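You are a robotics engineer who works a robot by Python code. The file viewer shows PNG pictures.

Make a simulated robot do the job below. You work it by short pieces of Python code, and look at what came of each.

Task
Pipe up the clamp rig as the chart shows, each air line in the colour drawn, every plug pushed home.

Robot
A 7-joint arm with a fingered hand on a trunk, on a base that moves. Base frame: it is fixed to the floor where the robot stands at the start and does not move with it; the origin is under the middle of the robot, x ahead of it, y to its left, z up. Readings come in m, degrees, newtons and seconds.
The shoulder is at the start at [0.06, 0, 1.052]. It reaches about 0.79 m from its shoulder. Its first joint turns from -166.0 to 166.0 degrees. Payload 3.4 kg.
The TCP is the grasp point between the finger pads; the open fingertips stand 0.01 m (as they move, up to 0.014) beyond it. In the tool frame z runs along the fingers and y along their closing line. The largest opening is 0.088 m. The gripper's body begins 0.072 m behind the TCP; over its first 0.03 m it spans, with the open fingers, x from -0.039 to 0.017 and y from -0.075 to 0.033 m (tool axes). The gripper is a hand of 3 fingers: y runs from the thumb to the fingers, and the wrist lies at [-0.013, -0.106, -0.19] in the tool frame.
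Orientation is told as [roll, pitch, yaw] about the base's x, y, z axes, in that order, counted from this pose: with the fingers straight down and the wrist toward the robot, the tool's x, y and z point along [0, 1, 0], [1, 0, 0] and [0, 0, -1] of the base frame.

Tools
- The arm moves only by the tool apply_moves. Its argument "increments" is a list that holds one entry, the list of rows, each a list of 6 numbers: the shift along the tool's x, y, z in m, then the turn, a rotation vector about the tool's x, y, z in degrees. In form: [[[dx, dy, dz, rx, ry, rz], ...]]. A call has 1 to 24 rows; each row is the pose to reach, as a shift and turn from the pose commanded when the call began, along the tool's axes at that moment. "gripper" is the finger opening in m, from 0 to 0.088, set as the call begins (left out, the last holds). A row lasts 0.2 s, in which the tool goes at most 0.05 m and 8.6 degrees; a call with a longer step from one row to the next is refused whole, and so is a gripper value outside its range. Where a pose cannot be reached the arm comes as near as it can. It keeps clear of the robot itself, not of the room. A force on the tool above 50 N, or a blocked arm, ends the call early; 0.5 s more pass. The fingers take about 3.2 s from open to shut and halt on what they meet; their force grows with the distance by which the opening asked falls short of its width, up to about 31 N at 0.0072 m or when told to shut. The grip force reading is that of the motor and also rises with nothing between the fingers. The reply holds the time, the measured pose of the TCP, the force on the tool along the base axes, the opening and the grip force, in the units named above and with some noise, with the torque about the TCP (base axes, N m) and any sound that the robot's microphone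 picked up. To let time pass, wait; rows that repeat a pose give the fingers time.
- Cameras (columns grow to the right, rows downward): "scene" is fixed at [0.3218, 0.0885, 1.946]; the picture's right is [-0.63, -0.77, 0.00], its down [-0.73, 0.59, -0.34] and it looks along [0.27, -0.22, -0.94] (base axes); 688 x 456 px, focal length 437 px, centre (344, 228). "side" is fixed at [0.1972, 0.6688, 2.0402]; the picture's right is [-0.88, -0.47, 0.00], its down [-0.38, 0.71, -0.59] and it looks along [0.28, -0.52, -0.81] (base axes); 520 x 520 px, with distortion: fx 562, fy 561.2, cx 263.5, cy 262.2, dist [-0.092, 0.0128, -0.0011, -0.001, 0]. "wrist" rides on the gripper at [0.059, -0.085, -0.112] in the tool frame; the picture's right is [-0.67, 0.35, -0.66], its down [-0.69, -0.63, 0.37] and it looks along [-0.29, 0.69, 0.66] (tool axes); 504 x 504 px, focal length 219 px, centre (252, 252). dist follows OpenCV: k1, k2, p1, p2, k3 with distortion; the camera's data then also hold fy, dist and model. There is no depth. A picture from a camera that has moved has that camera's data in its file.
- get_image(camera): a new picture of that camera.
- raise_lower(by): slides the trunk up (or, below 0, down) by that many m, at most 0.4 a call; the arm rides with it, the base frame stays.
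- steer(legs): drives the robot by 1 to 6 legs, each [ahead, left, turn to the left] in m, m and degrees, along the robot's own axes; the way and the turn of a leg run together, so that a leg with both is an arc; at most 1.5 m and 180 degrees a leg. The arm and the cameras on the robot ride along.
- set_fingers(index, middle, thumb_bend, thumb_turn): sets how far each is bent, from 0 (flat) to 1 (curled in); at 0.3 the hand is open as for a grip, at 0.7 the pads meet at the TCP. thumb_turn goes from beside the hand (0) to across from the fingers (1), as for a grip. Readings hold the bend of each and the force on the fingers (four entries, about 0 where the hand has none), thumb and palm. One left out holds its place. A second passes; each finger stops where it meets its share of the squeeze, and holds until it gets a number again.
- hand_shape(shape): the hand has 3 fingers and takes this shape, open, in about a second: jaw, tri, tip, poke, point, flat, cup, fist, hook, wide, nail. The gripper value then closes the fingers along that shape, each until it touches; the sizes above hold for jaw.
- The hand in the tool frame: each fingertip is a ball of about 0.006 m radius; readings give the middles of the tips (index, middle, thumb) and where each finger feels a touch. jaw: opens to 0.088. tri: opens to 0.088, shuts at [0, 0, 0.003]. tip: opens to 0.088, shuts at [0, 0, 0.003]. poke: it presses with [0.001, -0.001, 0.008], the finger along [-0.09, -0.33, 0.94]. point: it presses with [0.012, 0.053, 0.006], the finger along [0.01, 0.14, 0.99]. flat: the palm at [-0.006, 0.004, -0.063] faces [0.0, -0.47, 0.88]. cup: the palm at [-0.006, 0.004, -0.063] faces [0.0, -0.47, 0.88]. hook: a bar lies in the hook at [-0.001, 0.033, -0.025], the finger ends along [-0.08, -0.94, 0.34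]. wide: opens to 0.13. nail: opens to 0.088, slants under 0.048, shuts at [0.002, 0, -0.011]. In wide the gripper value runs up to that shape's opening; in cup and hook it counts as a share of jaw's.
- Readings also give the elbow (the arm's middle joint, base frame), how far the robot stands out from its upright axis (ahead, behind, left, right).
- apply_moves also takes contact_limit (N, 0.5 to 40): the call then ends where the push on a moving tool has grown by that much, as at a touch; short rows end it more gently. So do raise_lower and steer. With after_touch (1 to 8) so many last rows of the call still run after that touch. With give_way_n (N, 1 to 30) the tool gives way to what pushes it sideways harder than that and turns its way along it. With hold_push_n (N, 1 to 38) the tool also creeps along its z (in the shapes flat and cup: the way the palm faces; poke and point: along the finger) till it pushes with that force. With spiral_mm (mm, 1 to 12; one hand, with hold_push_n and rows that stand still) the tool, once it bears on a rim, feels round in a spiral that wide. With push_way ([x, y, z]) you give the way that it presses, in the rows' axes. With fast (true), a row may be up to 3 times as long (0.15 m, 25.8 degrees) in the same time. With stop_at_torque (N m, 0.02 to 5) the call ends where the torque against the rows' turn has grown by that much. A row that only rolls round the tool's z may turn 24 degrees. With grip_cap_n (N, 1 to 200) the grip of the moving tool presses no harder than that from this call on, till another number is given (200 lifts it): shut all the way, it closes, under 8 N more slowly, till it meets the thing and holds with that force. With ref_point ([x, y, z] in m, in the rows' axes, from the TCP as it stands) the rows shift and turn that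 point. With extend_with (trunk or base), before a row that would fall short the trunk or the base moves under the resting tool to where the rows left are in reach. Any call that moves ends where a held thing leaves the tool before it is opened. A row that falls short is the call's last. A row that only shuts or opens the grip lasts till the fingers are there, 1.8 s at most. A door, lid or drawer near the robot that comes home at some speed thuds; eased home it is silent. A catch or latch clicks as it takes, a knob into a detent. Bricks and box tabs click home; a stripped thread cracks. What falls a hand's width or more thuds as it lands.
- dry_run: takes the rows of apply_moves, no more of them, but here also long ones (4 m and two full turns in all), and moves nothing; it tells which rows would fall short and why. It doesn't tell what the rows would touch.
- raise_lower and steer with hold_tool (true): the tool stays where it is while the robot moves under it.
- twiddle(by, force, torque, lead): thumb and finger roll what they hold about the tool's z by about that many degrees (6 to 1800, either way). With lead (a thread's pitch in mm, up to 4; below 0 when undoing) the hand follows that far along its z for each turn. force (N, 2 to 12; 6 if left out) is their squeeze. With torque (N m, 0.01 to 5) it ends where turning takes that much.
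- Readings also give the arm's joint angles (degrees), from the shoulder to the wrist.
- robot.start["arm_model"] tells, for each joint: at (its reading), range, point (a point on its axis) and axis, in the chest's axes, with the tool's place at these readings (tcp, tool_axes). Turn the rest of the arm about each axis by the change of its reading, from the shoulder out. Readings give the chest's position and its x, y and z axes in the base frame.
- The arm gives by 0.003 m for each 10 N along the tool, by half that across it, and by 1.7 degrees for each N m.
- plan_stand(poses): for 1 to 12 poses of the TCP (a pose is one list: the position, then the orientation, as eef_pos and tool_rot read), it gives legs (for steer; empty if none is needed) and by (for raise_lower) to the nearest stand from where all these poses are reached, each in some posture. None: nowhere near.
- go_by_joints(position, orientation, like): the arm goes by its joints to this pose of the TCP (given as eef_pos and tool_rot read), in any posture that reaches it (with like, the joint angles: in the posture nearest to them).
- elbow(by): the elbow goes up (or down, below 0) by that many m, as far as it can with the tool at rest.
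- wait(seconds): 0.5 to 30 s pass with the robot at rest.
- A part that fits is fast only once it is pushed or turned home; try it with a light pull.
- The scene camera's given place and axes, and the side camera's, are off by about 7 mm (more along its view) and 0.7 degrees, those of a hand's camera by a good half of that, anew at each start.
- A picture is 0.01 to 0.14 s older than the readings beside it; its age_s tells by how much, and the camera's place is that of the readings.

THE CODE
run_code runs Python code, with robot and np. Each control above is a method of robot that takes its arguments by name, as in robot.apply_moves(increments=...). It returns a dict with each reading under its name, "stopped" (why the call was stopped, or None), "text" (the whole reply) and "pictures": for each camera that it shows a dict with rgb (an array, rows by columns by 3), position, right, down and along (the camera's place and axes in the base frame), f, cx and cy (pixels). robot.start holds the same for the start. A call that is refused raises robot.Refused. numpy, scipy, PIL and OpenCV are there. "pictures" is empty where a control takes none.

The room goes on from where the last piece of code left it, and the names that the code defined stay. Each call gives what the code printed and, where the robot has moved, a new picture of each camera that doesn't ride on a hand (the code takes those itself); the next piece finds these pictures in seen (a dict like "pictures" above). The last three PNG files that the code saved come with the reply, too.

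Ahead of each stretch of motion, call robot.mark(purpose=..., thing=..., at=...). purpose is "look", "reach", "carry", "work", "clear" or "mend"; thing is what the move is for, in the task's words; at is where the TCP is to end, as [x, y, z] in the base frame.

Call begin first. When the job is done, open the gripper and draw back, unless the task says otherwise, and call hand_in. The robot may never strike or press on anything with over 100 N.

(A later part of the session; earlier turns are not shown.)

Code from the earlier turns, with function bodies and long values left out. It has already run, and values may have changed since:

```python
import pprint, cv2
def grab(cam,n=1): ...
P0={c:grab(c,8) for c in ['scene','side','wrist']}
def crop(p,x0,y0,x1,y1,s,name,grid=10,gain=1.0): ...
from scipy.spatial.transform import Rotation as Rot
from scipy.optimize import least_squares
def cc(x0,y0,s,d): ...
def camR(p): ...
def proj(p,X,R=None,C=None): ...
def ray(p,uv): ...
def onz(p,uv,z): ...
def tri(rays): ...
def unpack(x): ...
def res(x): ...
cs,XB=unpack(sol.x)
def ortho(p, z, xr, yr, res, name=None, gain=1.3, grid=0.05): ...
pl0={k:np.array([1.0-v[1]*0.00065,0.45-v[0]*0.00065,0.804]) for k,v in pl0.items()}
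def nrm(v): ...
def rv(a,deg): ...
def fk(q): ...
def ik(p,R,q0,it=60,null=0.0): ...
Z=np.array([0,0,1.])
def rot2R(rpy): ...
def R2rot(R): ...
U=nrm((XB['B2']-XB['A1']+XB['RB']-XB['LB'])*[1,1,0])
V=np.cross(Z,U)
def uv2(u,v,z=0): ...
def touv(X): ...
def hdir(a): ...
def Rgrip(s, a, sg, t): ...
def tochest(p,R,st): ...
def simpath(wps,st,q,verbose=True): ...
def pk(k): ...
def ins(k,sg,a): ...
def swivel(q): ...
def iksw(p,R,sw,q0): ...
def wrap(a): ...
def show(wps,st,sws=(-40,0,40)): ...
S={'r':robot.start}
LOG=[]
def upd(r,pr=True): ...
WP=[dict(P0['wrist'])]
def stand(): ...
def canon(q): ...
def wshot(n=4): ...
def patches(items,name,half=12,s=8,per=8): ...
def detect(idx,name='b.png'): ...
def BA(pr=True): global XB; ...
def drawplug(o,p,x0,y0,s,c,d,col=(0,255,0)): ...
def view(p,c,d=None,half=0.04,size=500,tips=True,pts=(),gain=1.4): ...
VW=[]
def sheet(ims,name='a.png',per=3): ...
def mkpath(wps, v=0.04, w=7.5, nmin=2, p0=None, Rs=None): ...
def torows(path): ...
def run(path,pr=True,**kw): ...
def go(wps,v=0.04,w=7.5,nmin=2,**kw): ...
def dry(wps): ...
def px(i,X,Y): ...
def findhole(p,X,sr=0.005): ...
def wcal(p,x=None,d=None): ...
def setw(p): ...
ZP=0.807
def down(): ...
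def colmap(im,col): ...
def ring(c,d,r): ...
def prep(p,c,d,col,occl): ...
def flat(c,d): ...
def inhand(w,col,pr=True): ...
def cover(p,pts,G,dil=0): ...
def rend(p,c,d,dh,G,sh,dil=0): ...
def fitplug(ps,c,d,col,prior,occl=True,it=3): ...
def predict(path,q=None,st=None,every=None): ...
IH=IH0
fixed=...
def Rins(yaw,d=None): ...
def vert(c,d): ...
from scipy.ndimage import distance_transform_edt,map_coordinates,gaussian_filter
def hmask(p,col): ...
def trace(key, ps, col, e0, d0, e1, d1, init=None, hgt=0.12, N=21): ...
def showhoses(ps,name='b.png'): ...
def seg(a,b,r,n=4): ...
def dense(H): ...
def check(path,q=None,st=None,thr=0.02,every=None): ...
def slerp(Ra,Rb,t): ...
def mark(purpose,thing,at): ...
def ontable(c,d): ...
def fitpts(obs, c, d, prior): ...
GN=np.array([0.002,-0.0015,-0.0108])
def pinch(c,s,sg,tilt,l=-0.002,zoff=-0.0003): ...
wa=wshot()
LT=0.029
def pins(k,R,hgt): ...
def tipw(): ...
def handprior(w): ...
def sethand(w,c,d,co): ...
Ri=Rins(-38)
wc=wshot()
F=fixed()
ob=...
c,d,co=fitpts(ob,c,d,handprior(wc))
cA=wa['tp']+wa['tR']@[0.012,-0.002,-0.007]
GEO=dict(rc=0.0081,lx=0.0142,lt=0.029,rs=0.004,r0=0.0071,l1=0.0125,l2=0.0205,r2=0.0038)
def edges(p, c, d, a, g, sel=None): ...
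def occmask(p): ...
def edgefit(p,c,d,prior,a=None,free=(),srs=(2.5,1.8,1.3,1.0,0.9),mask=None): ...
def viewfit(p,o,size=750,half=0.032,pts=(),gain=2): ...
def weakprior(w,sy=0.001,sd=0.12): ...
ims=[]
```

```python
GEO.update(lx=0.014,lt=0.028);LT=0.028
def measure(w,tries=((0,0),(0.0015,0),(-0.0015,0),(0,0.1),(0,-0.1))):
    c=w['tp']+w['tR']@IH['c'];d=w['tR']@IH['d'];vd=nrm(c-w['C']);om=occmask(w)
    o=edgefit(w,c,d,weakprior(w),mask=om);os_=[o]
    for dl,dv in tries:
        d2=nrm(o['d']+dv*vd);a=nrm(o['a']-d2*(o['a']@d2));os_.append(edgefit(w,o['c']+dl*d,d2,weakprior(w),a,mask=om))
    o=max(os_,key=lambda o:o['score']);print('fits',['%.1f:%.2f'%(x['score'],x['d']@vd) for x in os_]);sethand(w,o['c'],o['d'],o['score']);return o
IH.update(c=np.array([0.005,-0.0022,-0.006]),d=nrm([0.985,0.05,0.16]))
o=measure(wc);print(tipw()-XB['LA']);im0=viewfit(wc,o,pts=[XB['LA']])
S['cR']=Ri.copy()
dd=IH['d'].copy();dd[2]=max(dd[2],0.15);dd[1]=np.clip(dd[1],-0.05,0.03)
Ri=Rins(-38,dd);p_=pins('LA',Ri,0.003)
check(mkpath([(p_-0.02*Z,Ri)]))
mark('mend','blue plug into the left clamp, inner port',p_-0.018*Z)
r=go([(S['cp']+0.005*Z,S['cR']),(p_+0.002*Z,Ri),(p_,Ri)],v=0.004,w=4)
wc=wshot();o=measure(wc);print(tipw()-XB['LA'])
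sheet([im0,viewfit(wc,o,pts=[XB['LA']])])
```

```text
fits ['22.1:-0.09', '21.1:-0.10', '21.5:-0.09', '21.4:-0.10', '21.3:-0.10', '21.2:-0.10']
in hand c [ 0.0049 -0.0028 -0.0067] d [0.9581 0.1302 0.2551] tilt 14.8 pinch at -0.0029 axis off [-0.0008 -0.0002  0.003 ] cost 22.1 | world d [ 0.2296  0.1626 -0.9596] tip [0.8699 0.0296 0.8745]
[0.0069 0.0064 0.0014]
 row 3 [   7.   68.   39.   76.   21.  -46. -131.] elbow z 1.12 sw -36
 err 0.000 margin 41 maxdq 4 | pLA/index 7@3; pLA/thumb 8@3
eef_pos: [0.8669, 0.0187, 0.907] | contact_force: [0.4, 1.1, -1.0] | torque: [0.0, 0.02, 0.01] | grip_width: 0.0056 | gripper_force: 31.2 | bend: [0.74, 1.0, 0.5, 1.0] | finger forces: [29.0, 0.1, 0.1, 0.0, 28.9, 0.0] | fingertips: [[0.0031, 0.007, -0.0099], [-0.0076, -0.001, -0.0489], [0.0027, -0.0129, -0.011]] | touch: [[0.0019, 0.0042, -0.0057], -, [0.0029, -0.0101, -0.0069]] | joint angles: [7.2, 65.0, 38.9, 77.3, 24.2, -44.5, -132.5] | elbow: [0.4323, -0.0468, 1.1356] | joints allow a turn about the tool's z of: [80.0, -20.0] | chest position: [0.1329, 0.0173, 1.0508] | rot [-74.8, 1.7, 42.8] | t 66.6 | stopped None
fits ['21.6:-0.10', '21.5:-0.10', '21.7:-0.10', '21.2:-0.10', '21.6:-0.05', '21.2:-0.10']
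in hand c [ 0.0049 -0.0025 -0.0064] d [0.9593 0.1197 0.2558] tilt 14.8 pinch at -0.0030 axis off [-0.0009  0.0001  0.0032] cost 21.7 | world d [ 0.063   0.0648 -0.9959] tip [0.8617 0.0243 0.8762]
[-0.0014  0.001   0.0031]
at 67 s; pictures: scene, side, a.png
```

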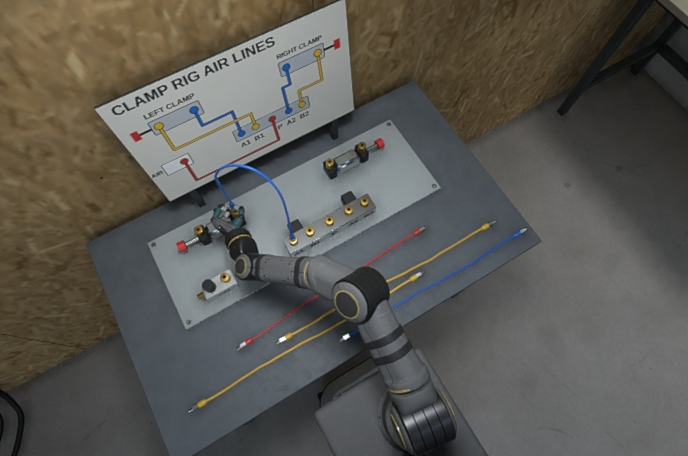

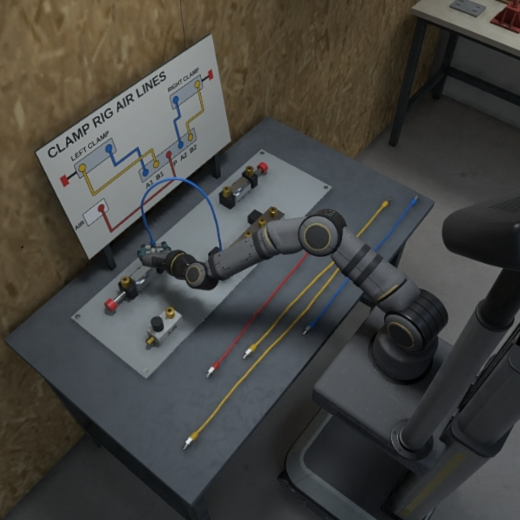

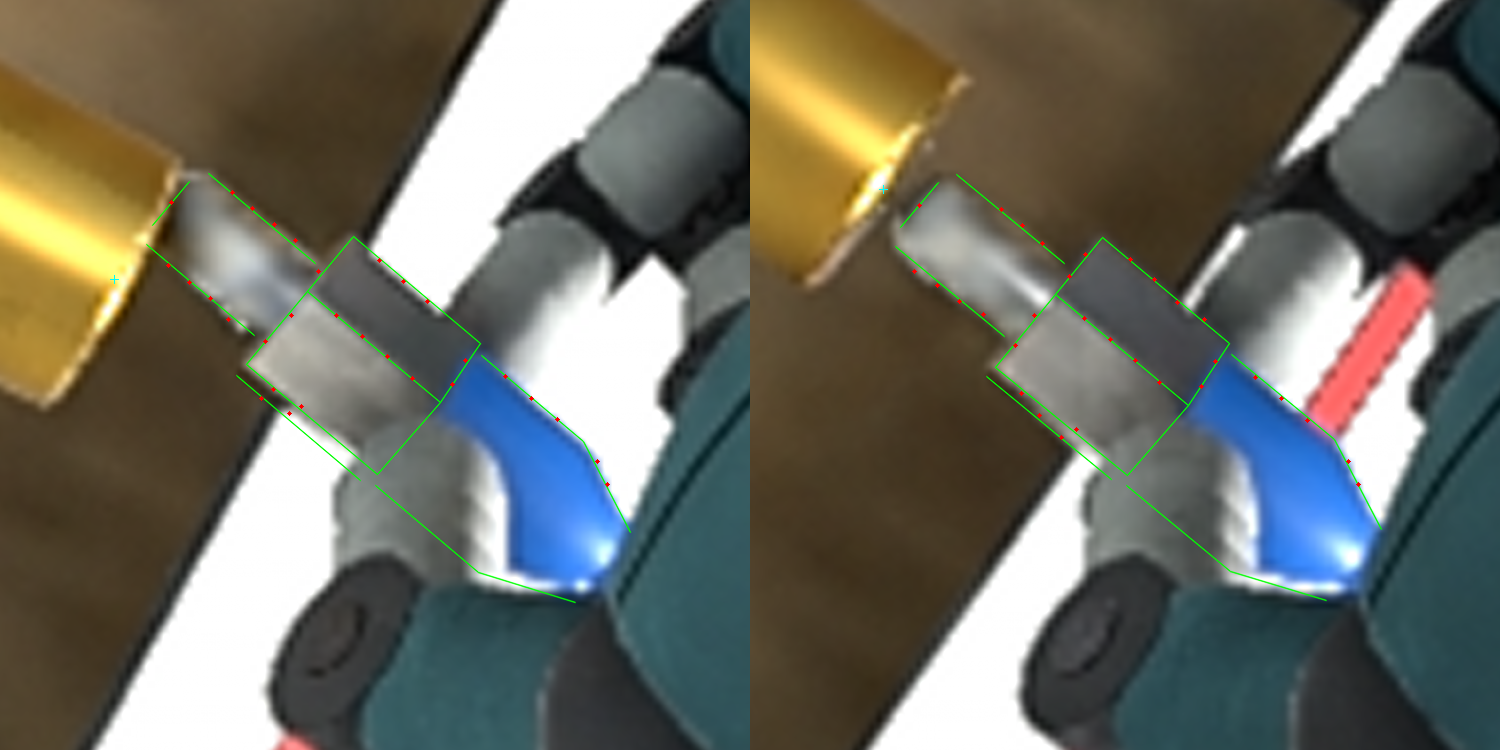

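```python
vd=nrm((tipw()-wc['C'])*[1,1,0]);err=0.002*vd
r=run([(S['cp']+err-z*Z,Ri) for z in np.arange(1,16)*0.0007],contact_limit=2)
wc=wshot();o=measure(wc);print(tipw()-XB['LA'])
sheet([viewfit(wc,o,pts=[XB['LA']]),view(wc,o['c']+0.005*o['d'],None,half=0.032,size=750,tips=False,gain=2)])
```

```text
eef_pos: [0.8704, 0.0176, 0.9007] | contact_force: [1.0, 0.5, -1.3] | torque: [-0.01, -0.09, -0.06] | grip_width: 0.0055 | gripper_force: 31.1 | bend: [0.74, 1.0, 0.5, 1.0] | finger forces: [30.6, 0.1, 0.0, 0.0, 28.6, 0.0] | fingertips: [[0.0031, 0.007, -0.0099], [-0.0076, -0.001, -0.0489], [0.0027, -0.0129, -0.011]] | touch: [[0.0025, 0.0032, -0.0066], -, [0.0027, -0.0096, -0.0069]] | joint angles: [6.8, 66.0, 38.5, 76.2, 23.8, -44.4, -132.2] | elbow: [0.435, -0.0436, 1.1297] | joints allow a turn about the tool's z of: [80.0, -20.0] | chest position: [0.1331, 0.0173, 1.0507] | stopped in row 10: the force on the tool changed by as much as was asked; the commanded pose now lies on the row's line, as far along as the tool got | rot [-74.8, 1.7, 42.8] | t 69.2 | stopped stopped in row 10: the force on the tool changed by as much as was asked; the commanded pose now lies on the row's line, as far along as the tool got
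fits ['18.6:-0.09', '18.3:-0.10', '18.5:-0.09', '18.7:-0.10', '18.1:-0.09', '18.5:-0.09']
in hand c [ 0.0049 -0.0025 -0.0065] d [0.957  0.1177 0.2653] tilt 15.4 pinch at -0.0030 axis off [-0.0009  0.0001  0.0031] cost 18.7 | world d [ 0.0682  0.0562 -0.9961] tip [0.8653 0.023  0.8699]
[ 0.0022 -0.0003 -0.0032]
at 69 s; pictures: scene, side, a.png
```

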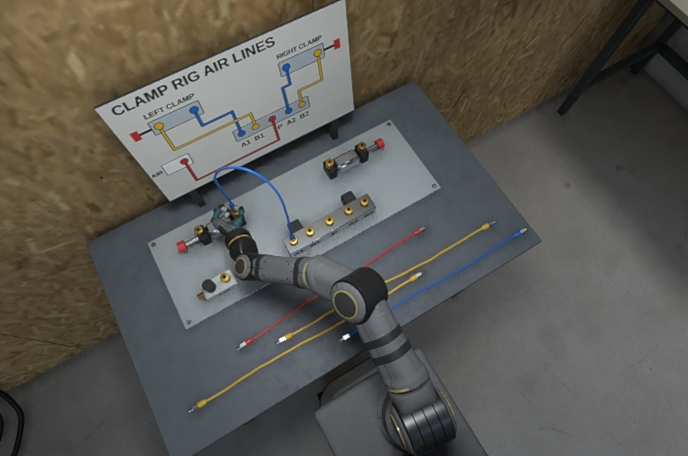

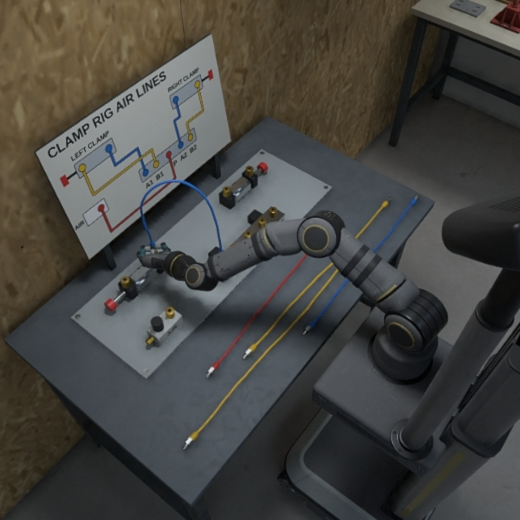

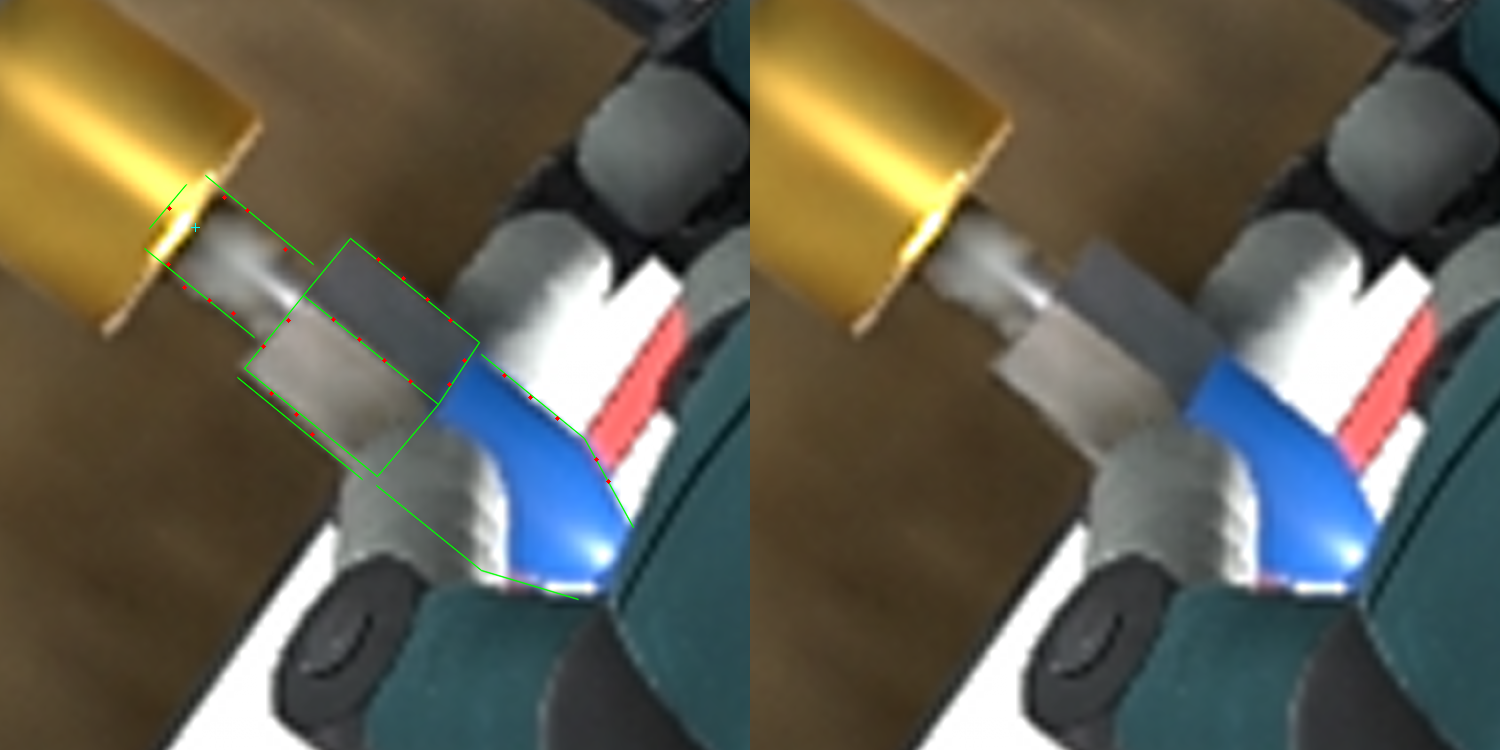

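```python
S['cR']=Ri.copy()
r=run([(S['cp']+np.array([0.0,0.0013,0])*min(1,i/3)-0.0015*i*Z,Ri) for i in range(1,13)],contact_limit=22)
wc=wshot();o=measure(wc);print(tipw()-XB['LA'])
sheet([viewfit(wc,o,pts=[XB['LA']]),view(wc,o['c']+0.005*o['d'],None,half=0.032,size=750,tips=False,gain=2)])
```

```text
eef_pos: [0.8704, 0.0196, 0.8906] | contact_force: [2.0, 1.8, 14.6] | torque: [0.07, 0.08, -0.03] | grip_width: 0.0055 | gripper_force: 30.6 | bend: [0.74, 1.0, 0.5, 1.0] | finger forces: [35.4, 0.0, 0.0, 0.0, 31.3, 0.0] | fingertips: [[0.0031, 0.007, -0.0099], [-0.0076, -0.001, -0.0489], [0.0002, -0.0129, -0.0111]] | touch: [[0.0001, 0.0041, -0.0063], -, [0.0005, -0.0084, -0.0076]] | joint angles: [5.8, 68.0, 37.8, 74.8, 22.3, -45.1, -130.9] | elbow: [0.4383, -0.0412, 1.1247] | joints allow a turn about the tool's z of: [80.0, -20.0] | chest position: [0.1318, 0.0167, 1.0512] | rot [-75.1, 1.3, 42.7] | t 71.9 | stopped None
fits ['16.1:-0.28', '16.1:-0.29', '14.1:-0.32', '16.1:-0.28', '16.8:-0.27', '16.0:-0.28']
in hand c [ 0.0064 -0.0028 -0.0066] d [ 0.9879 -0.0165  0.1543] tilt 8.9 pinch at -0.0053 axis off [-0.0005  0.0003  0.0031] cost 16.8 | world d [-0.0998  0.0506 -0.9937] tip [0.8601 0.0249 0.8584]
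[-0.003   0.0017 -0.0147]
at 72 s; pictures: scene, side, a.png
```

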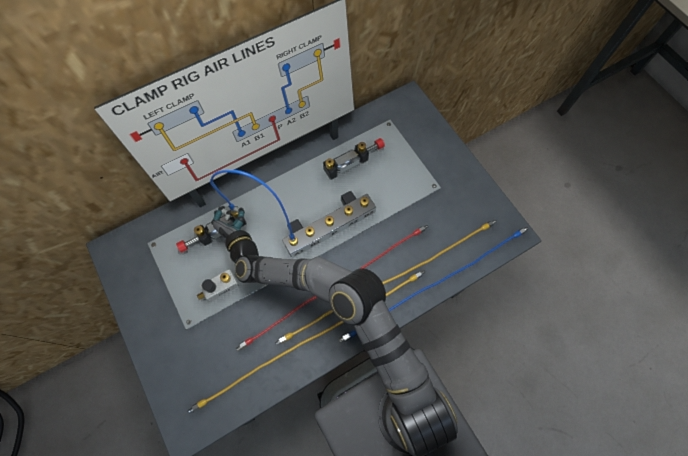

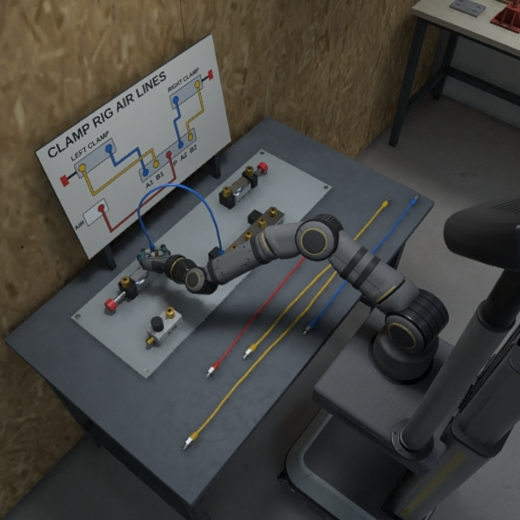

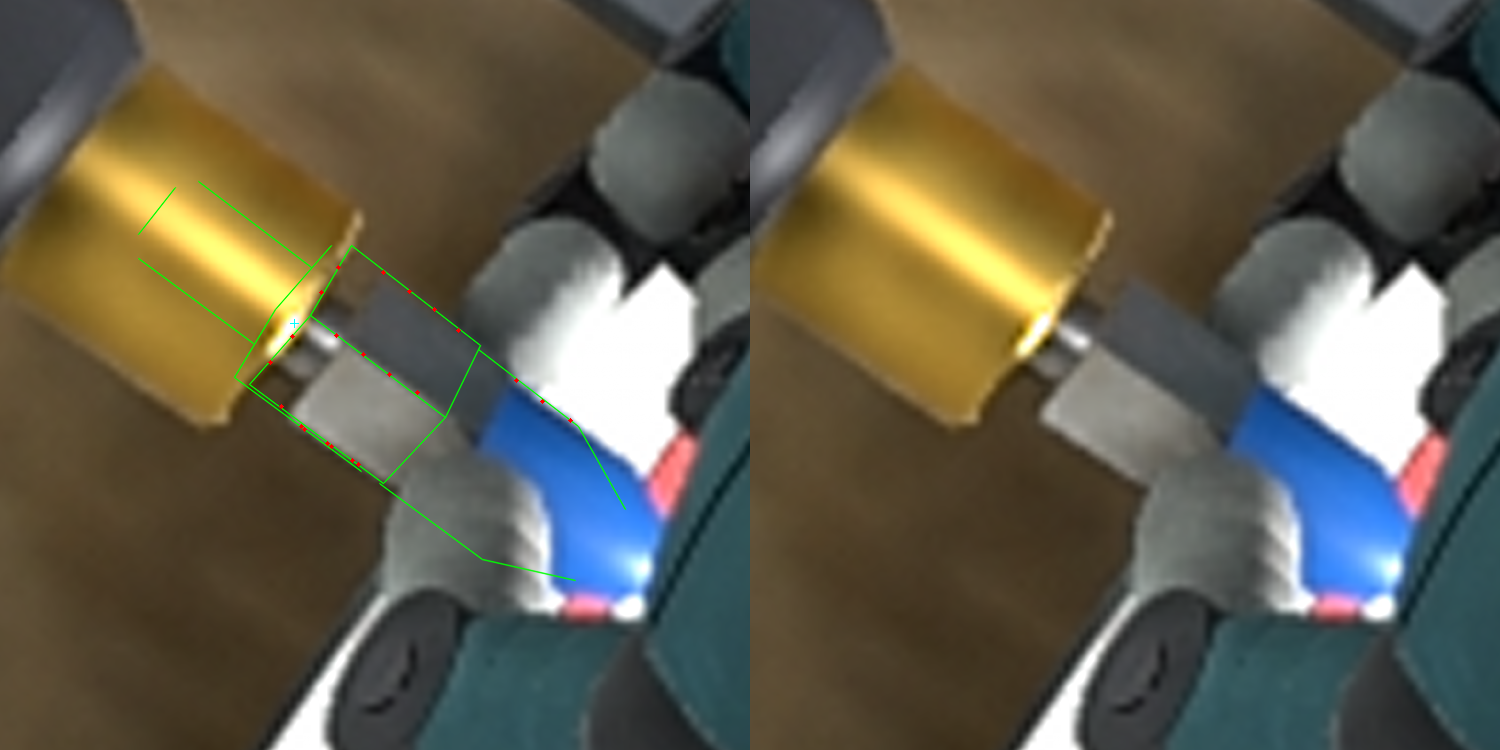

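```python
r=run([(S['cp']-0.001*i*Z,Ri) for i in range(1,9)],contact_limit=14)
wc=wshot();print(S['cp'])
sheet([view(wc,XB['LA']+0.01*Z,None,half=0.032,size=750,tips=False,gain=2)])
```

```text
eef_pos: [0.8693, 0.0195, 0.8848] | contact_force: [-0.3, 2.1, 20.0] | torque: [0.13, 0.06, -0.06] | grip_width: 0.0053 | gripper_force: 30.5 | bend: [0.74, 1.0, 0.5, 1.0] | finger forces: [34.7, 0.1, 0.0, 0.1, 32.8, 0.0] | fingertips: [[0.0031, 0.007, -0.0099], [-0.0076, -0.001, -0.0489], [-0.0006, -0.0126, -0.0113]] | touch: [[0.0004, 0.0052, -0.0061], -, [-0.0017, -0.0093, -0.0077]] | joint angles: [5.6, 68.9, 37.5, 74.3, 21.4, -45.5, -130.1] | elbow: [0.4411, -0.0401, 1.1206] | joints allow a turn about the tool's z of: [70.0, -20.0] | chest position: [0.1308, 0.0166, 1.0516] | heard: snap | rot [-75.3, 1.0, 42.7] | t 73.8 | stopped None
[0.8693 0.0195 0.8848]
at 74 s; pictures: scene, side, a.png
```

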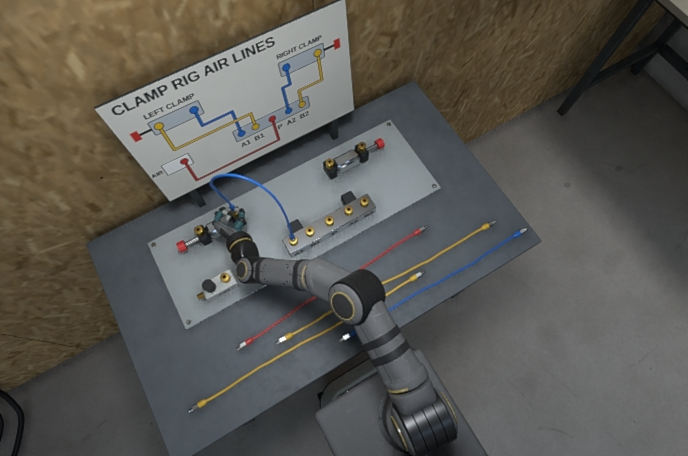

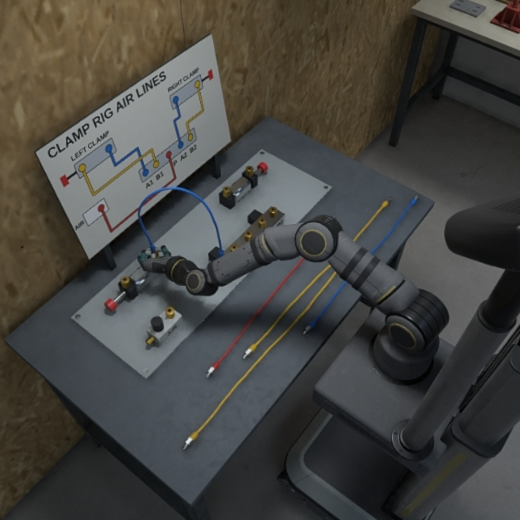

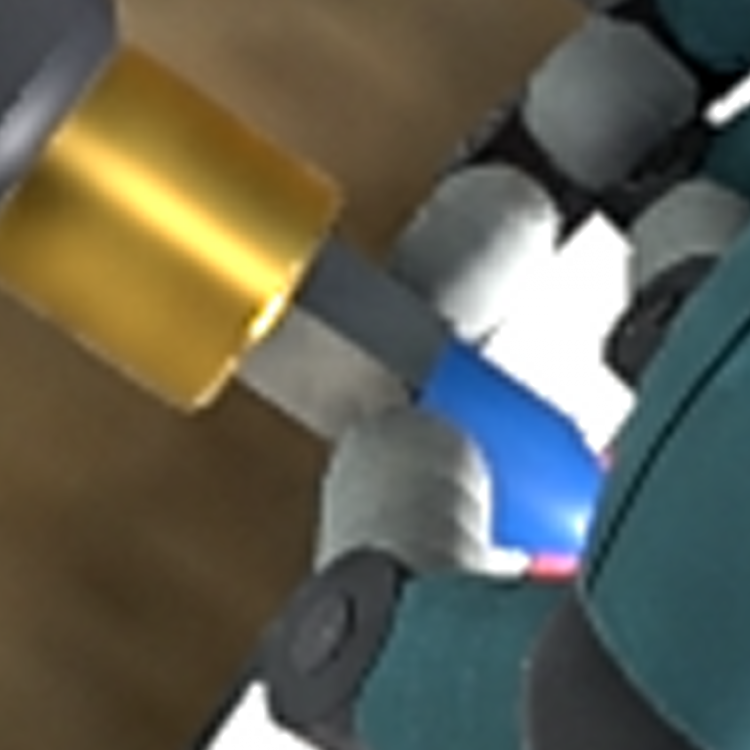

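```python
def run(path,pr=True,**kw):
    for i in range(0,len(path),24):
        pa=path[i:i+24]
        r=upd(robot.apply_moves(increments=[torows(pa)],**kw),pr)
        if r['stopped'] or 'hold_push_n' in kw or 'commanded pose' in r['text']:
            S['cp']=S['p'].copy()
            S['cR']=pa[-1][1].copy() if np.abs(pa[-1][1]-S['R']).max()<0.02 else S['R'].copy();break
        S['cp'],S['cR']=pa[-1][0].copy(),pa[-1][1].copy()
    return r
def upd(r,pr=True):
    S['r']=r;S['p']=np.array(r['eef_pos']);S['R']=rot2R(r['tool_rot'])
    LOG.append({k:v for k,v in r.items() if k!='pictures'})
    if pr:
        skip=('shape','trunk','stands out','chest','robot x','tool_rot','clock','joints allow','bend','torque','elbow')
        print(' | '.join(l for l in r['text'].split('\n') if not l.startswith(skip)),'| t',r['clock'])
    return r
S['cp']=np.array([0.8704,0.0189,0.8747]);S['cR']=Ri.copy()
p_=S['cp'].copy();p_[2]=0.893
r=run(mkpath([(p_,Ri)],v=0.007)+[(p_,Ri)]*2)
wc=wshot();F=fixed()
trace('B1',F,'b',XB['A1']+0.014*Z,-Z,XB['LA']+0.014*Z,-Z,hgt=0.17);showhoses(F)
sheet([view(wc,XB['LA']+0.01*Z,None,half=0.032,size=500,tips=False,gain=2)])
PL={}
for k,v in pl0.items():
    if k[:2]=='B1': continue
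    c,d,co=fitplug([P0['scene'],P0['side']],np.array([v[0]-0.003,v[1],ZP]),U*(1 if k[-1]=='R' else -1),k[0].lower(),flat,occl=False,it=2);PL[k]=(c,d);print(k,c,touv(c),np.degrees(np.arctan2(d@V,d@U)).round())
def pose_pick(c,s,sg,tilt,h=0): R=Rgrip(s*[1,1,0],-Z,sg,tilt);return (c-0.003*s-R@GN+h*Z,R)
def pose_ins(k,sg,yaw,tilt,h=0): R=Rgrip(-Z,hdir(yaw),sg,tilt);return (XB[k]+(0.017+h)*Z-R@GN,R)
def udir(a): return rv(Z,a)@U
poses={'B2L':pose_pick(*PL['B2L'],1,22,0.05),'A2':pose_ins('A2',1,-40,12),'B2R':pose_pick(uv2(0.39,-0.265,0.807),udir(-35),-1,15,0.05),'RA':pose_ins('RA',-1,67,5),'Y1R':pose_pick(*PL['Y1R'],-1,20,0.05),'RB':pose_ins('RB',-1,40,3),'Y1L':pose_pick(uv2(-0.16,-0.2,0.807),udir(215),1,18,0.05),'B2':pose_ins('B2',1,-20,12)}
for u,v in [(0.15,-0.6),(0.17,-0.6),(0.15,-0.615)]:
    sh=uv2(u,v+0.061,1.051);print(u,v,{k:round(float(np.linalg.norm(p+R@[-0.013,-0.106,-0.19]-sh)),3) for k,(p,R) in poses.items()})
```

```text
eef_pos: [0.8696, 0.0196, 0.8907] | contact_force: [-2.8, -2.6, -10.8] | mean force: [-2.5, -1.0, -11.99] | grip_width: 0.0043 | gripper_force: 31.4 | finger forces: [29.3, 0.0, 0.0, 0.1, 32.3, 0.1] | fingertips: [[0.0031, 0.007, -0.0099], [-0.0076, -0.001, -0.0489], [0.0032, -0.0137, -0.0113]] | touch: [[0.0017, 0.0044, -0.0056], -, [0.0043, -0.0098, -0.0071]] | joint angles: [5.5, 67.0, 37.0, 75.4, 23.2, -44.7, -131.2] | t 75.4
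B1 cost 18 top 1.109
RL [0.5761 0.2034 0.807 ] [-0.3372 -0.1633  0.807 ] -178.0
RR [ 0.5139 -0.3424  0.807 ] [ 0.2113 -0.1336  0.807 ] 3.0
Y1L [0.5217 0.1197 0.807 ] [-0.2456 -0.203   0.807 ] 176.0
Y1R [ 0.403  -0.4979  0.807 ] [ 0.3832 -0.217   0.807 ] -1.0
Y2L [0.5301 0.3777 0.807 ] [-0.5014 -0.2377  0.807 ] 178.0
Y2R [ 0.4254 -0.2428  0.807 ] [ 0.1279 -0.2374  0.807 ] -0.0
B2L [ 0.4226 -0.008   0.807 ] [-0.1032 -0.2794  0.807 ] 177.0
B2R [ 0.3309 -0.5479  0.807 ] [ 0.4445 -0.2797  0.807 ] -0.0
0.15 -0.6 {'B2L': 0.233, 'A2': 0.379, 'B2R': 0.258, 'RA': 0.55, 'Y1R': 0.284, 'RB': 0.518, 'Y1L': 0.352, 'B2': 0.36}
0.17 -0.6 {'B2L': 0.249, 'A2': 0.385, 'B2R': 0.247, 'RA': 0.548, 'Y1R': 0.272, 'RB': 0.515, 'Y1L': 0.364, 'B2': 0.361}
0.15 -0.615 {'B2L': 0.243, 'A2': 0.392, 'B2R': 0.27, 'RA': 0.564, 'Y1R': 0.296, 'RB': 0.532, 'Y1L': 0.365, 'B2': 0.375}
at 75 s; pictures: scene, side, b.png, a.png
```

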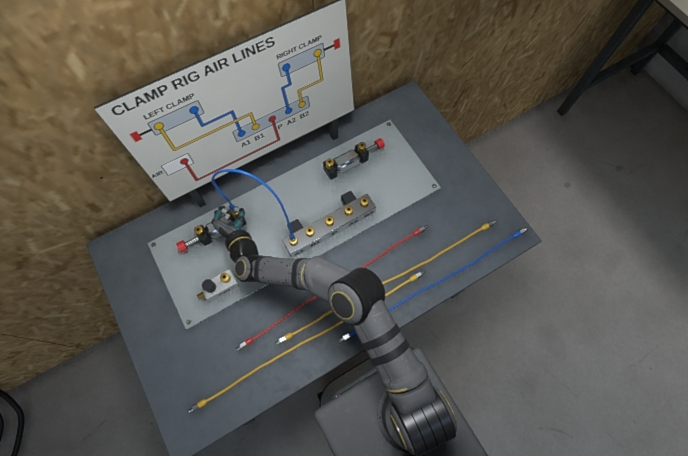

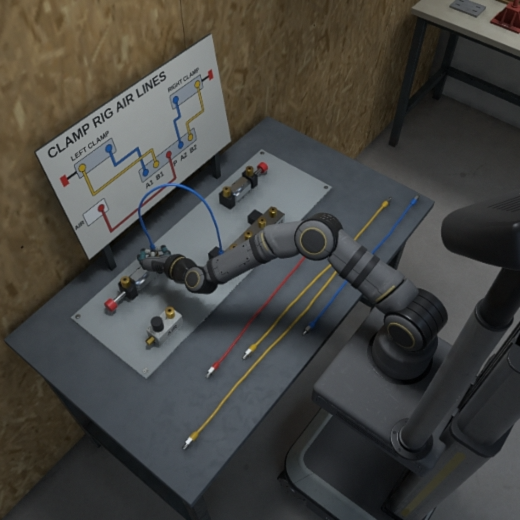

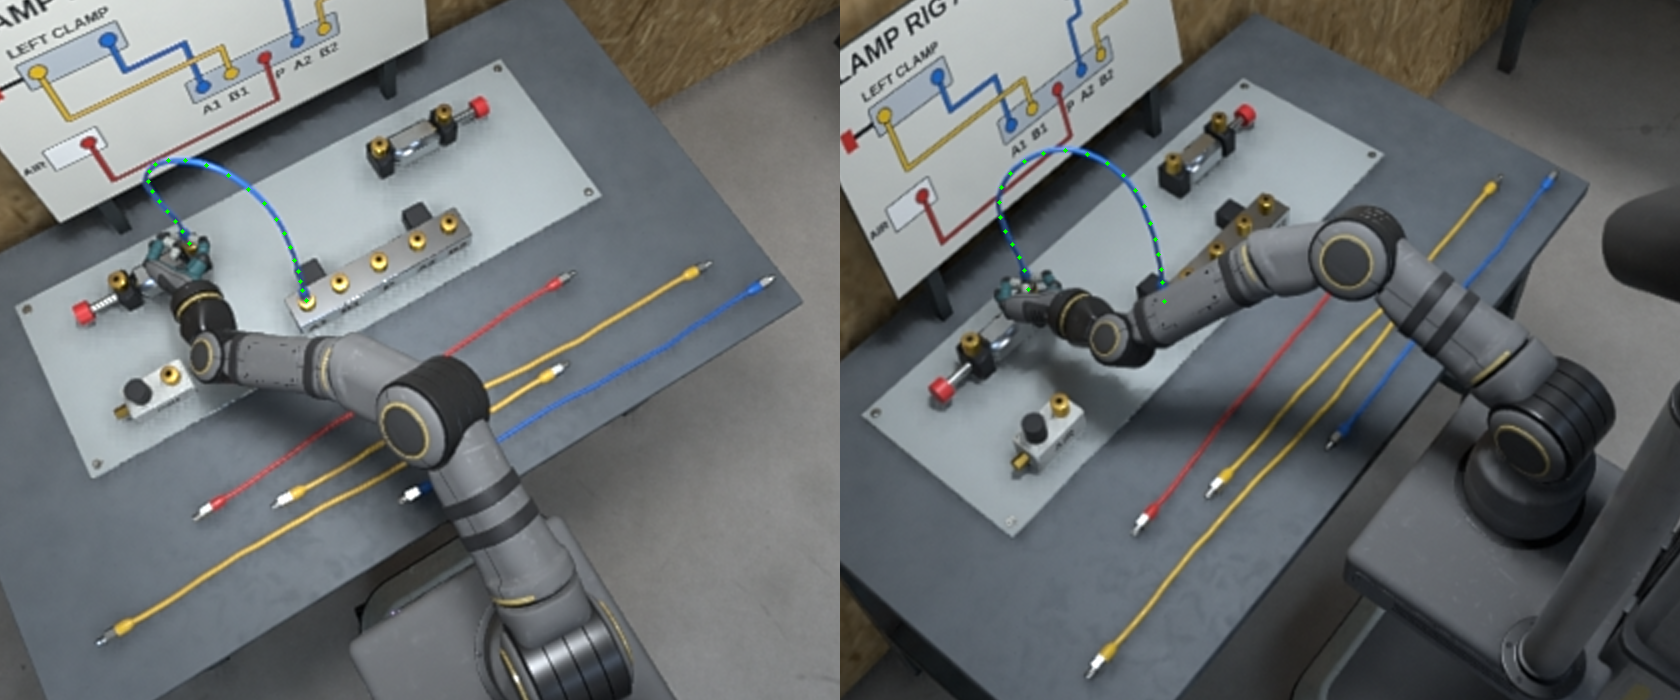

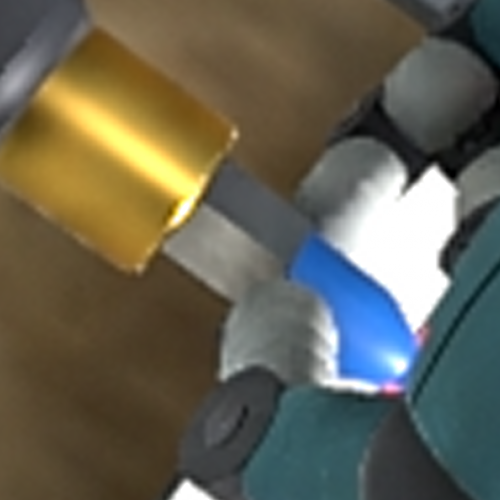

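```python
def standuv(u,v,z=1.051): b=uv2(u,v);return [b[0],b[1],stand()[2],z]
stR=standuv(0.18,-0.605);shift=np.array([stR[0]-stand()[0],stR[1]-stand()[1],0])
pg,Rp=pose_pick(*PL['B2L'],1,22)
pmid=pg+0.06*Z+0.01*V-0.015*U-shift
def backoff(dist=0.045): return S['cp']-dist*nrm(S['cR'][:,2]*[1,1,0])+0.008*Z
wps=[(backoff(),S['cR']),(uv2(-0.24,0.0,0.97),slerp(S['cR'],Rp,0.3)),(pmid+0.09*Z+0.08*V,Rp),(pmid,Rp)]
pa=mkpath(wps);q=check(pa,every=4)
q=check(mkpath([(pg+0.035*Z,Rp),(pg,Rp)],p0=pmid+shift,Rs=Rp),q,stR)
def carry(p0,R0_,pe,Re,lift=0.10,over=0.07,via=None):
    w=[(p0+lift*Z+0.15*(pe-p0)*[1,1,0],slerp(R0_,Re,0.08))]+(via or [])+[(pe+over*Z,Re),(pe,Re)]
    return [(p0+0.001*Z,R0_),(p0+0.005*Z,R0_)]+mkpath(w,v=0.035,w=6.8,p0=p0+0.005*Z,Rs=R0_)
pe,Re=pose_ins('A2',1,-35,15,0.02)
q=check(carry(pg,Rp,pe,Re,lift=0.08),q,stR,every=3)
pg2,Rp2=pose_pick(uv2(0.39,-0.265,0.807),udir(-35),-1,15,0.035)
q=check(mkpath([(pe-0.05*Re[:,2],Re),(pg2+0.08*Z+0.08*V,Rp2),(pg2,Rp2)],p0=pe,Rs=Re),q,stR,every=3)
pe,Re=pose_ins('RA',-1,67,8,0.0)
q=check(carry(pg2,Rp2,pe,Re,lift=0.08),q,stR,every=3)
```

```text
row 3 [  12.   49.   50.  101.   42.  -55. -124.] elbow z 1.20 sw -35
 row 7 [  21.   40.   66.  111.   66.  -56. -111.] elbow z 1.24 sw -36
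 row 11 [ 26.  40.  77. 115.  79. -55. -92.] elbow z 1.25 sw -40
 row 15 [ 25.  45.  80. 129.  72. -52. -53.] elbow z 1.23 sw -44
 row 18 [ 16.  50.  73. 137.  59. -58. -32.] elbow z 1.21 sw -47
 err 0.000 margin 10 maxdq 13 | hoseB1/thumb 13@0; hoseB1/index 15@0; pLA/index 20@0; pLA/thumb 20@0
 row 3 [ 11.  58.  61. 138.  44. -62. -23.] elbow z 1.18 sw -51
 err 0.000 margin 8 maxdq 6 | table/thumb -5@3; table/index -4@3; table/middle 10@3
 row 2 [ 13.  54.  63. 139.  48. -60. -26.] elbow z 1.19 sw -49
 row 5 [ 21.  38.  69. 135.  64. -52. -52.] elbow z 1.25 sw -36
 row 8 [ 21.  32.  66. 129.  68. -51. -75.] elbow z 1.26 sw -29
 row 11 [ 18.  31.  60. 125.  62. -52. -92.] elbow z 1.27 sw -27
 row 14 [  15.   33.   52.  121.   50.  -54. -104.] elbow z 1.26 sw -25
 row 17 [  13.   38.   43.  116.   32.  -55. -112.] elbow z 1.24 sw -25
 row 20 [  11.   48.   36.  112.   18.  -59. -114.] elbow z 1.20 sw -27
 err 0.000 margin 8 maxdq 10 | table/thumb -4@0; table/index -3@0; table/middle 11@0
 row 2 [  14.   42.   41.  123.   30.  -67. -107.] elbow z 1.23 sw -27
 row 5 [ 25.  34.  47. 130.  43. -67. -95.] elbow z 1.25 sw -24
 row 8 [ 38.  25.  51. 134.  55. -58. -86.] elbow z 1.28 sw -19
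 row 11 [ 51.  17.  51. 136.  67. -43. -82.] elbow z 1.29 sw -13
 row 14 [ 64.  14.  45. 138.  74. -30. -81.] elbow z 1.30 sw -10
 row 17 [ 71.  19.  41. 144.  55. -30. -65.] elbow z 1.29 sw -13
 err 0.000 margin 3 maxdq 9 | 
 row 2 [ 70.  16.  42. 143.  60. -27. -68.] elbow z 1.30 sw -10
 row 5 [ 66.  10.  46. 135. 100. -15. -95.] elbow z 1.30 sw -7
 row 8 [  69.   20.   56.  124.  123.  -12. -111.] elbow z 1.29 sw -16
 row 11 [  61.   35.   55.  112.  125.   -6. -109.] elbow z 1.25 sw -28
 row 14 [  52.   54.   55.   97.  125.    2. -108.] elbow z 1.19 sw -41
 row 17 [  45.   92.   79.   72.  107.   -2. -115.] elbow z 1.03 sw -83
 row 20 [  28.  118.  114.   48.  129.  -15. -172.] elbow z 0.94 sw -124
 err 0.010 margin 0 maxdq 28 | pRA/middle 8@20; pRA/thumb 10@20; pRB/palm 11@20; pRA/index 12@20; rcl/palm 18@20; rcl/middle 19@20; pRB/middle 20@20
at 75 s; pictures: none, as the robot has not moved
```

```python
def release(pa,thing,nxt,at,k=3):
    mark('clear',thing,pa[k][0]);p=S['cp']-0.002*Z
    run([(p,S['cR'])]*3+pa,gripper=0.028)
    if nxt: mark('reach',nxt,at)
release(pa,'blue plug in the left clamp','second blue air line, left plug',pg,k=-1)
def step(st):
    s0=stand();dv=rv(Z,-s0[2])@np.array([st[0]-s0[0],st[1]-s0[1],0]);upd(robot.steer(legs=[[float(dv[0]),float(dv[1]),0.0]]))
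    S['cp'],S['cR']=S['p'].copy(),S['R'].copy();print(stand(),touv(np.array(stand()[:3])))
w0=wshot();step(stR)
w=wshot();F=fixed()
c,d,co=fitplug([w],*PL['B2L'],'b',flat);print(c,d,co,PL['B2L'])
o=edgefit(w,c,d,flat);print(o['c'],o['d'],o['score'])
sheet([view(w,c,d),viewfit(w,o,size=500),cv2.resize(w0['rgb'],(500,500))])
```

```text
eef_pos: [0.5138, 0.2544, 0.8581] | contact_force: [-0.7, 0.1, -0.1] | grip_width: 0.029 | gripper_force: 0.0 | finger forces: [0.0, 0.0, 0.0, 0.0, 0.1, 0.0] | fingertips: [[0.0019, 0.02, -0.0111], [-0.0075, -0.0038, -0.0394], [0.0019, -0.0213, -0.0127]] | joint angles: [18.2, 50.9, 74.2, 137.2, 58.9, -59.1, -32.8] | t 80.3
eef_pos: [0.4338, -0.0035, 0.859] | contact_force: [-1.1, -0.4, -0.3] | grip_width: 0.029 | gripper_force: 0.0 | finger forces: [0.0, 0.0, 0.0, 0.0, 0.0, 0.0] | fingertips: [[0.0019, 0.02, -0.0111], [-0.0075, -0.0038, -0.0394], [0.0019, -0.0213, -0.0127]] | joint angles: [18.2, 50.8, 74.4, 137.2, 59.1, -59.1, -32.9] | t 82.3
[0.0535, -0.2402, -9.4, 1.0504] [ 0.1874 -0.6046 -9.4   ]
[ 0.4322 -0.0119  0.807 ] [0.6251 0.7806 0.0006] 62.98270604624782 (array([ 0.4226, -0.008 ,  0.807 ]), array([ 0.2189,  0.9757, -0.    ]))
[ 0.4316 -0.0149  0.807 ] [ 0.211   0.9775 -0.    ] 2.325698201752334
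at 82 s; pictures: scene, side, a.png
```

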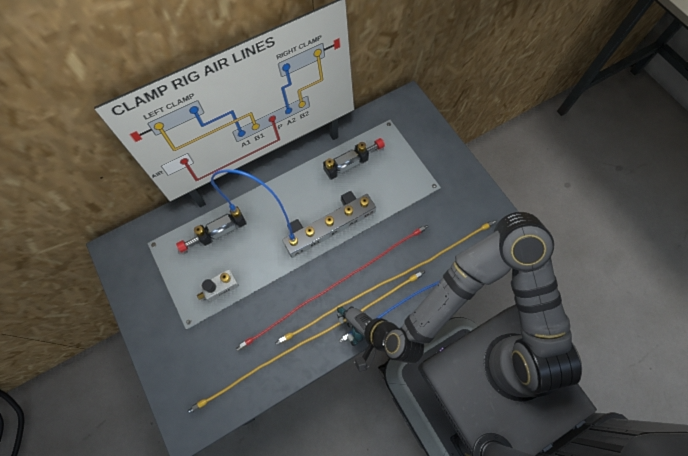

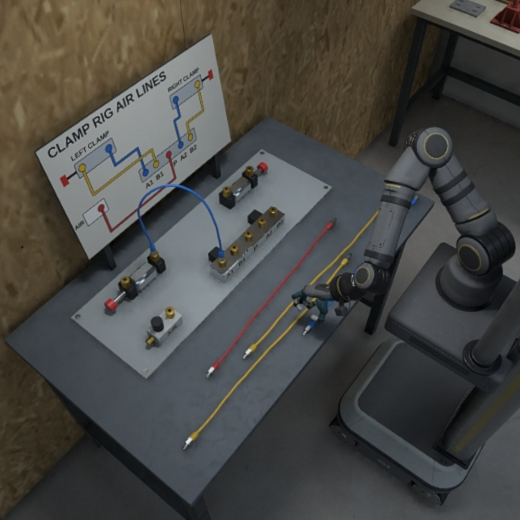

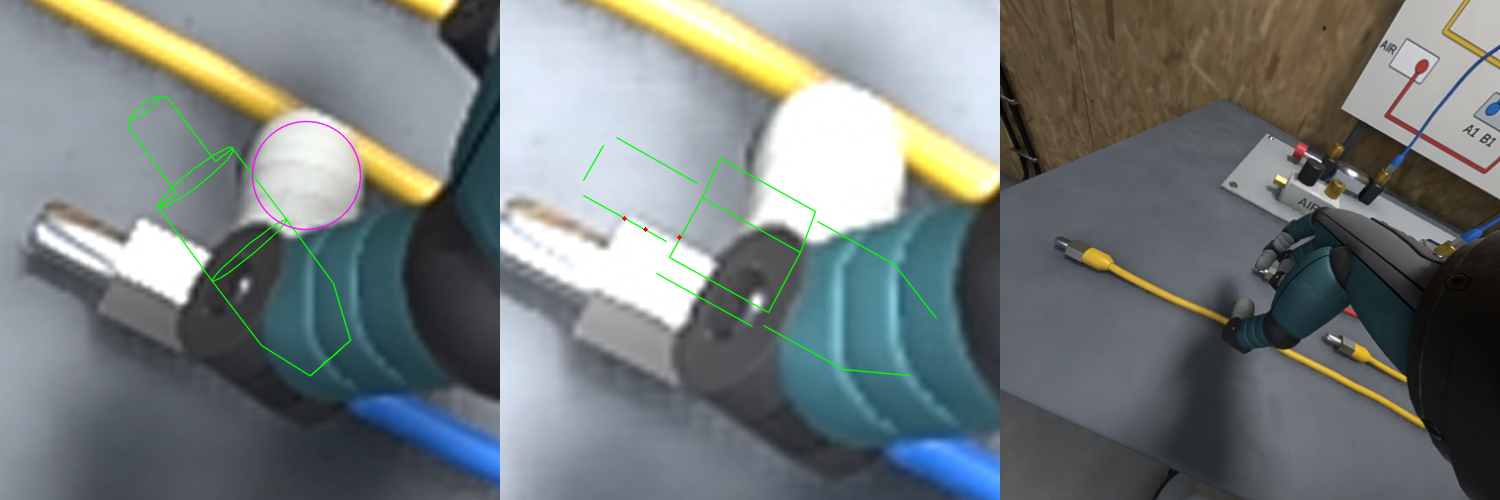

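```python
_occ=occmask
def occmask(p):
    m=_occ(p).astype(np.uint8);t=p['tips'][2]
    for a,r in seg(t+[0.002,-0.019,-0.002],t+[0.002,-0.021,-0.03],0.0085,8):
        X=p['tp']+p['tR']@a;uv=proj(p,X);cv2.circle(m,(int(uv[0]),int(uv[1])),int(r*p['f']/((X-p['C'])@p['R'][:,2])),1,-1)
    return m>0
ob=[(w,px(-2,37,221),LT,0.5),(w,px(-2,121,265),0.014,0.5),(w,px(-2,385,410),-0.03,1.5)]
c,d,co=fitpts(ob,*PL['B2L'],flat);print(c,d,co)
o=edgefit(w,c,d,flat);print(o['c'],o['d'],o['score'])
q_=dict(w);q_['f32']=w['f32']*(1-0.5*occmask(w))[...,None]
sheet([view(w,*PL['B2L']),viewfit(w,o,size=500),view(q_,c,d)])
```

```text
[ 0.4207 -0.0063  0.807 ] [ 0.2037  0.979  -0.0002] 2.0674331366324235
[ 0.4216 -0.0058  0.807 ] [0.1756 0.9845 0.0002] 12.993846854557534
at 82 s; pictures: a.png
```

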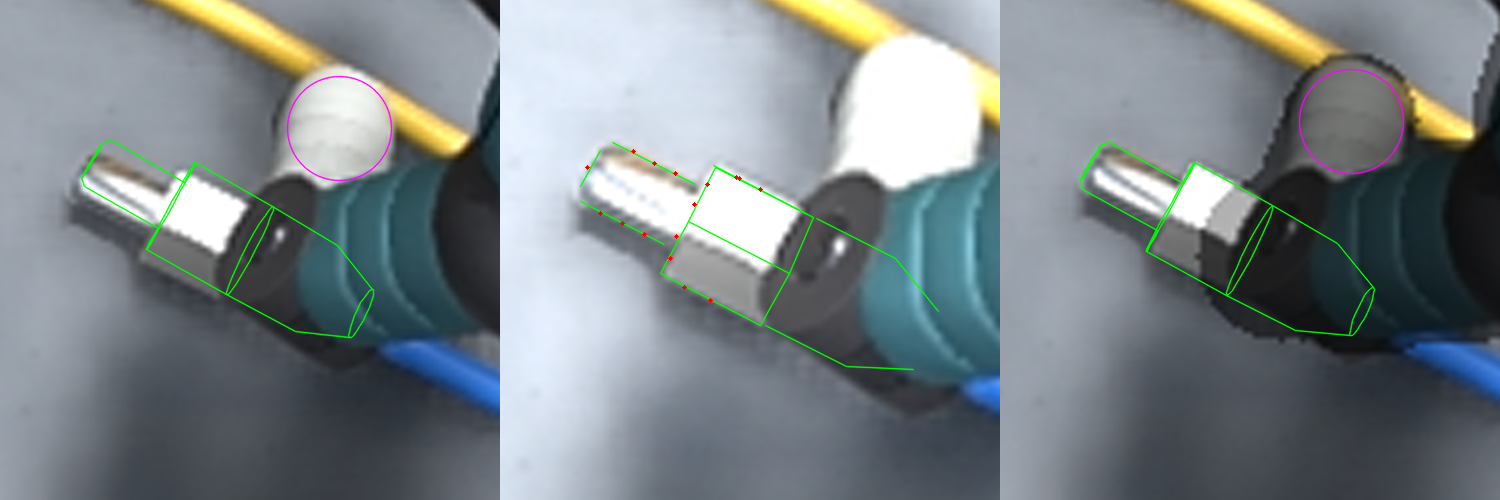

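```python
def pinch(c,s,sg,tilt,l=-0.004,zoff=-0.0008):
    R=Rgrip(s*[1,1,0],-Z,sg,tilt);g=c+l*s;g[2]=max(g[2]+zoff,0.8064);pg=g-R@GN
    pa=mkpath([(pg+0.022*Z,R),(pg+0.018*Z,R),(pg,R)],v=0.012);run(pa+[(pg,R)])
    r=run([(pg,R)],gripper=0.0,grip_cap_n=10)
    print('tips z',((S['R']@np.array(r['fingertips']).T).T+S['p'])[[0,2],2])
    IH.update(c=S['R'].T@(c-S['p']),d=S['R'].T@s)
    return r
c=(c+o['c'])/2;d=nrm(d+o['d'])
r=pinch(c,d,1,22)
wa=wshot();o=measure(wa)
sheet([viewfit(wa,o,size=600,gain=1.4)])
Ri=Rins(-35);p_=pins('A2',Ri,0.018)
Rv=rv(S['cR']@IH['d'],-40)@S['cR'];print(R2rot(Rv),R2rot(Ri),R2rot(slerp(S['cR'],Ri,0.5)))
```

```text
eef_pos: [0.4212, -0.0067, 0.7972] | contact_force: [-0.3, -0.7, 1.7] | grip_width: 0.029 | gripper_force: 0.0 | finger forces: [0.0, 2.1, 0.1, 0.0, 0.0, 0.1] | fingertips: [[0.0019, 0.02, -0.0111], [-0.0076, -0.0038, -0.0395], [0.0019, -0.0213, -0.0127]] | touch: [-, [-0.0075, 0.0024, -0.0201], -] | joint angles: [11.2, 59.6, 61.3, 137.3, 43.4, -62.4, -24.9] | t 84.2
eef_pos: [0.4213, -0.0065, 0.7967] | contact_force: [-0.8, 0.5, -0.4] | mean force: [0.03, -0.33, 1.33] | grip_width: 0.0105 | gripper_force: 9.9 | finger forces: [7.4, 0.0, 0.1, 0.0, 7.8, 0.0] | fingertips: [[0.0025, 0.0095, -0.0109], [-0.0073, -0.0029, -0.0456], [0.0022, -0.0131, -0.0119]] | touch: [[0.0028, 0.0055, -0.0116], -, [0.0025, -0.0099, -0.0116]] | joint angles: [11.2, 59.7, 61.2, 137.3, 43.4, -62.4, -24.9] | t 86.0
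tips z [0.8078 0.8085]
fits ['22.7:-0.04', '23.1:-0.03', '21.9:0.06', '23.1:-0.04', '21.9:0.06', '23.4:-0.10']
in hand c [ 0.0061 -0.0021 -0.0098] d [ 0.9259 -0.0323  0.3764] tilt 22.1 pinch at -0.0041 axis off [-0.     -0.0002  0.    ] cost 23.4 | world d [ 0.1573  0.9875 -0.004 ] tip [0.424  0.0235 0.808 ]
[ 23.5142 -39.976  -11.3934] [-67.8749  -1.8508  44.6463] [-22.6599 -12.5871  16.4415]
at 86 s; pictures: scene, side, a.png
```

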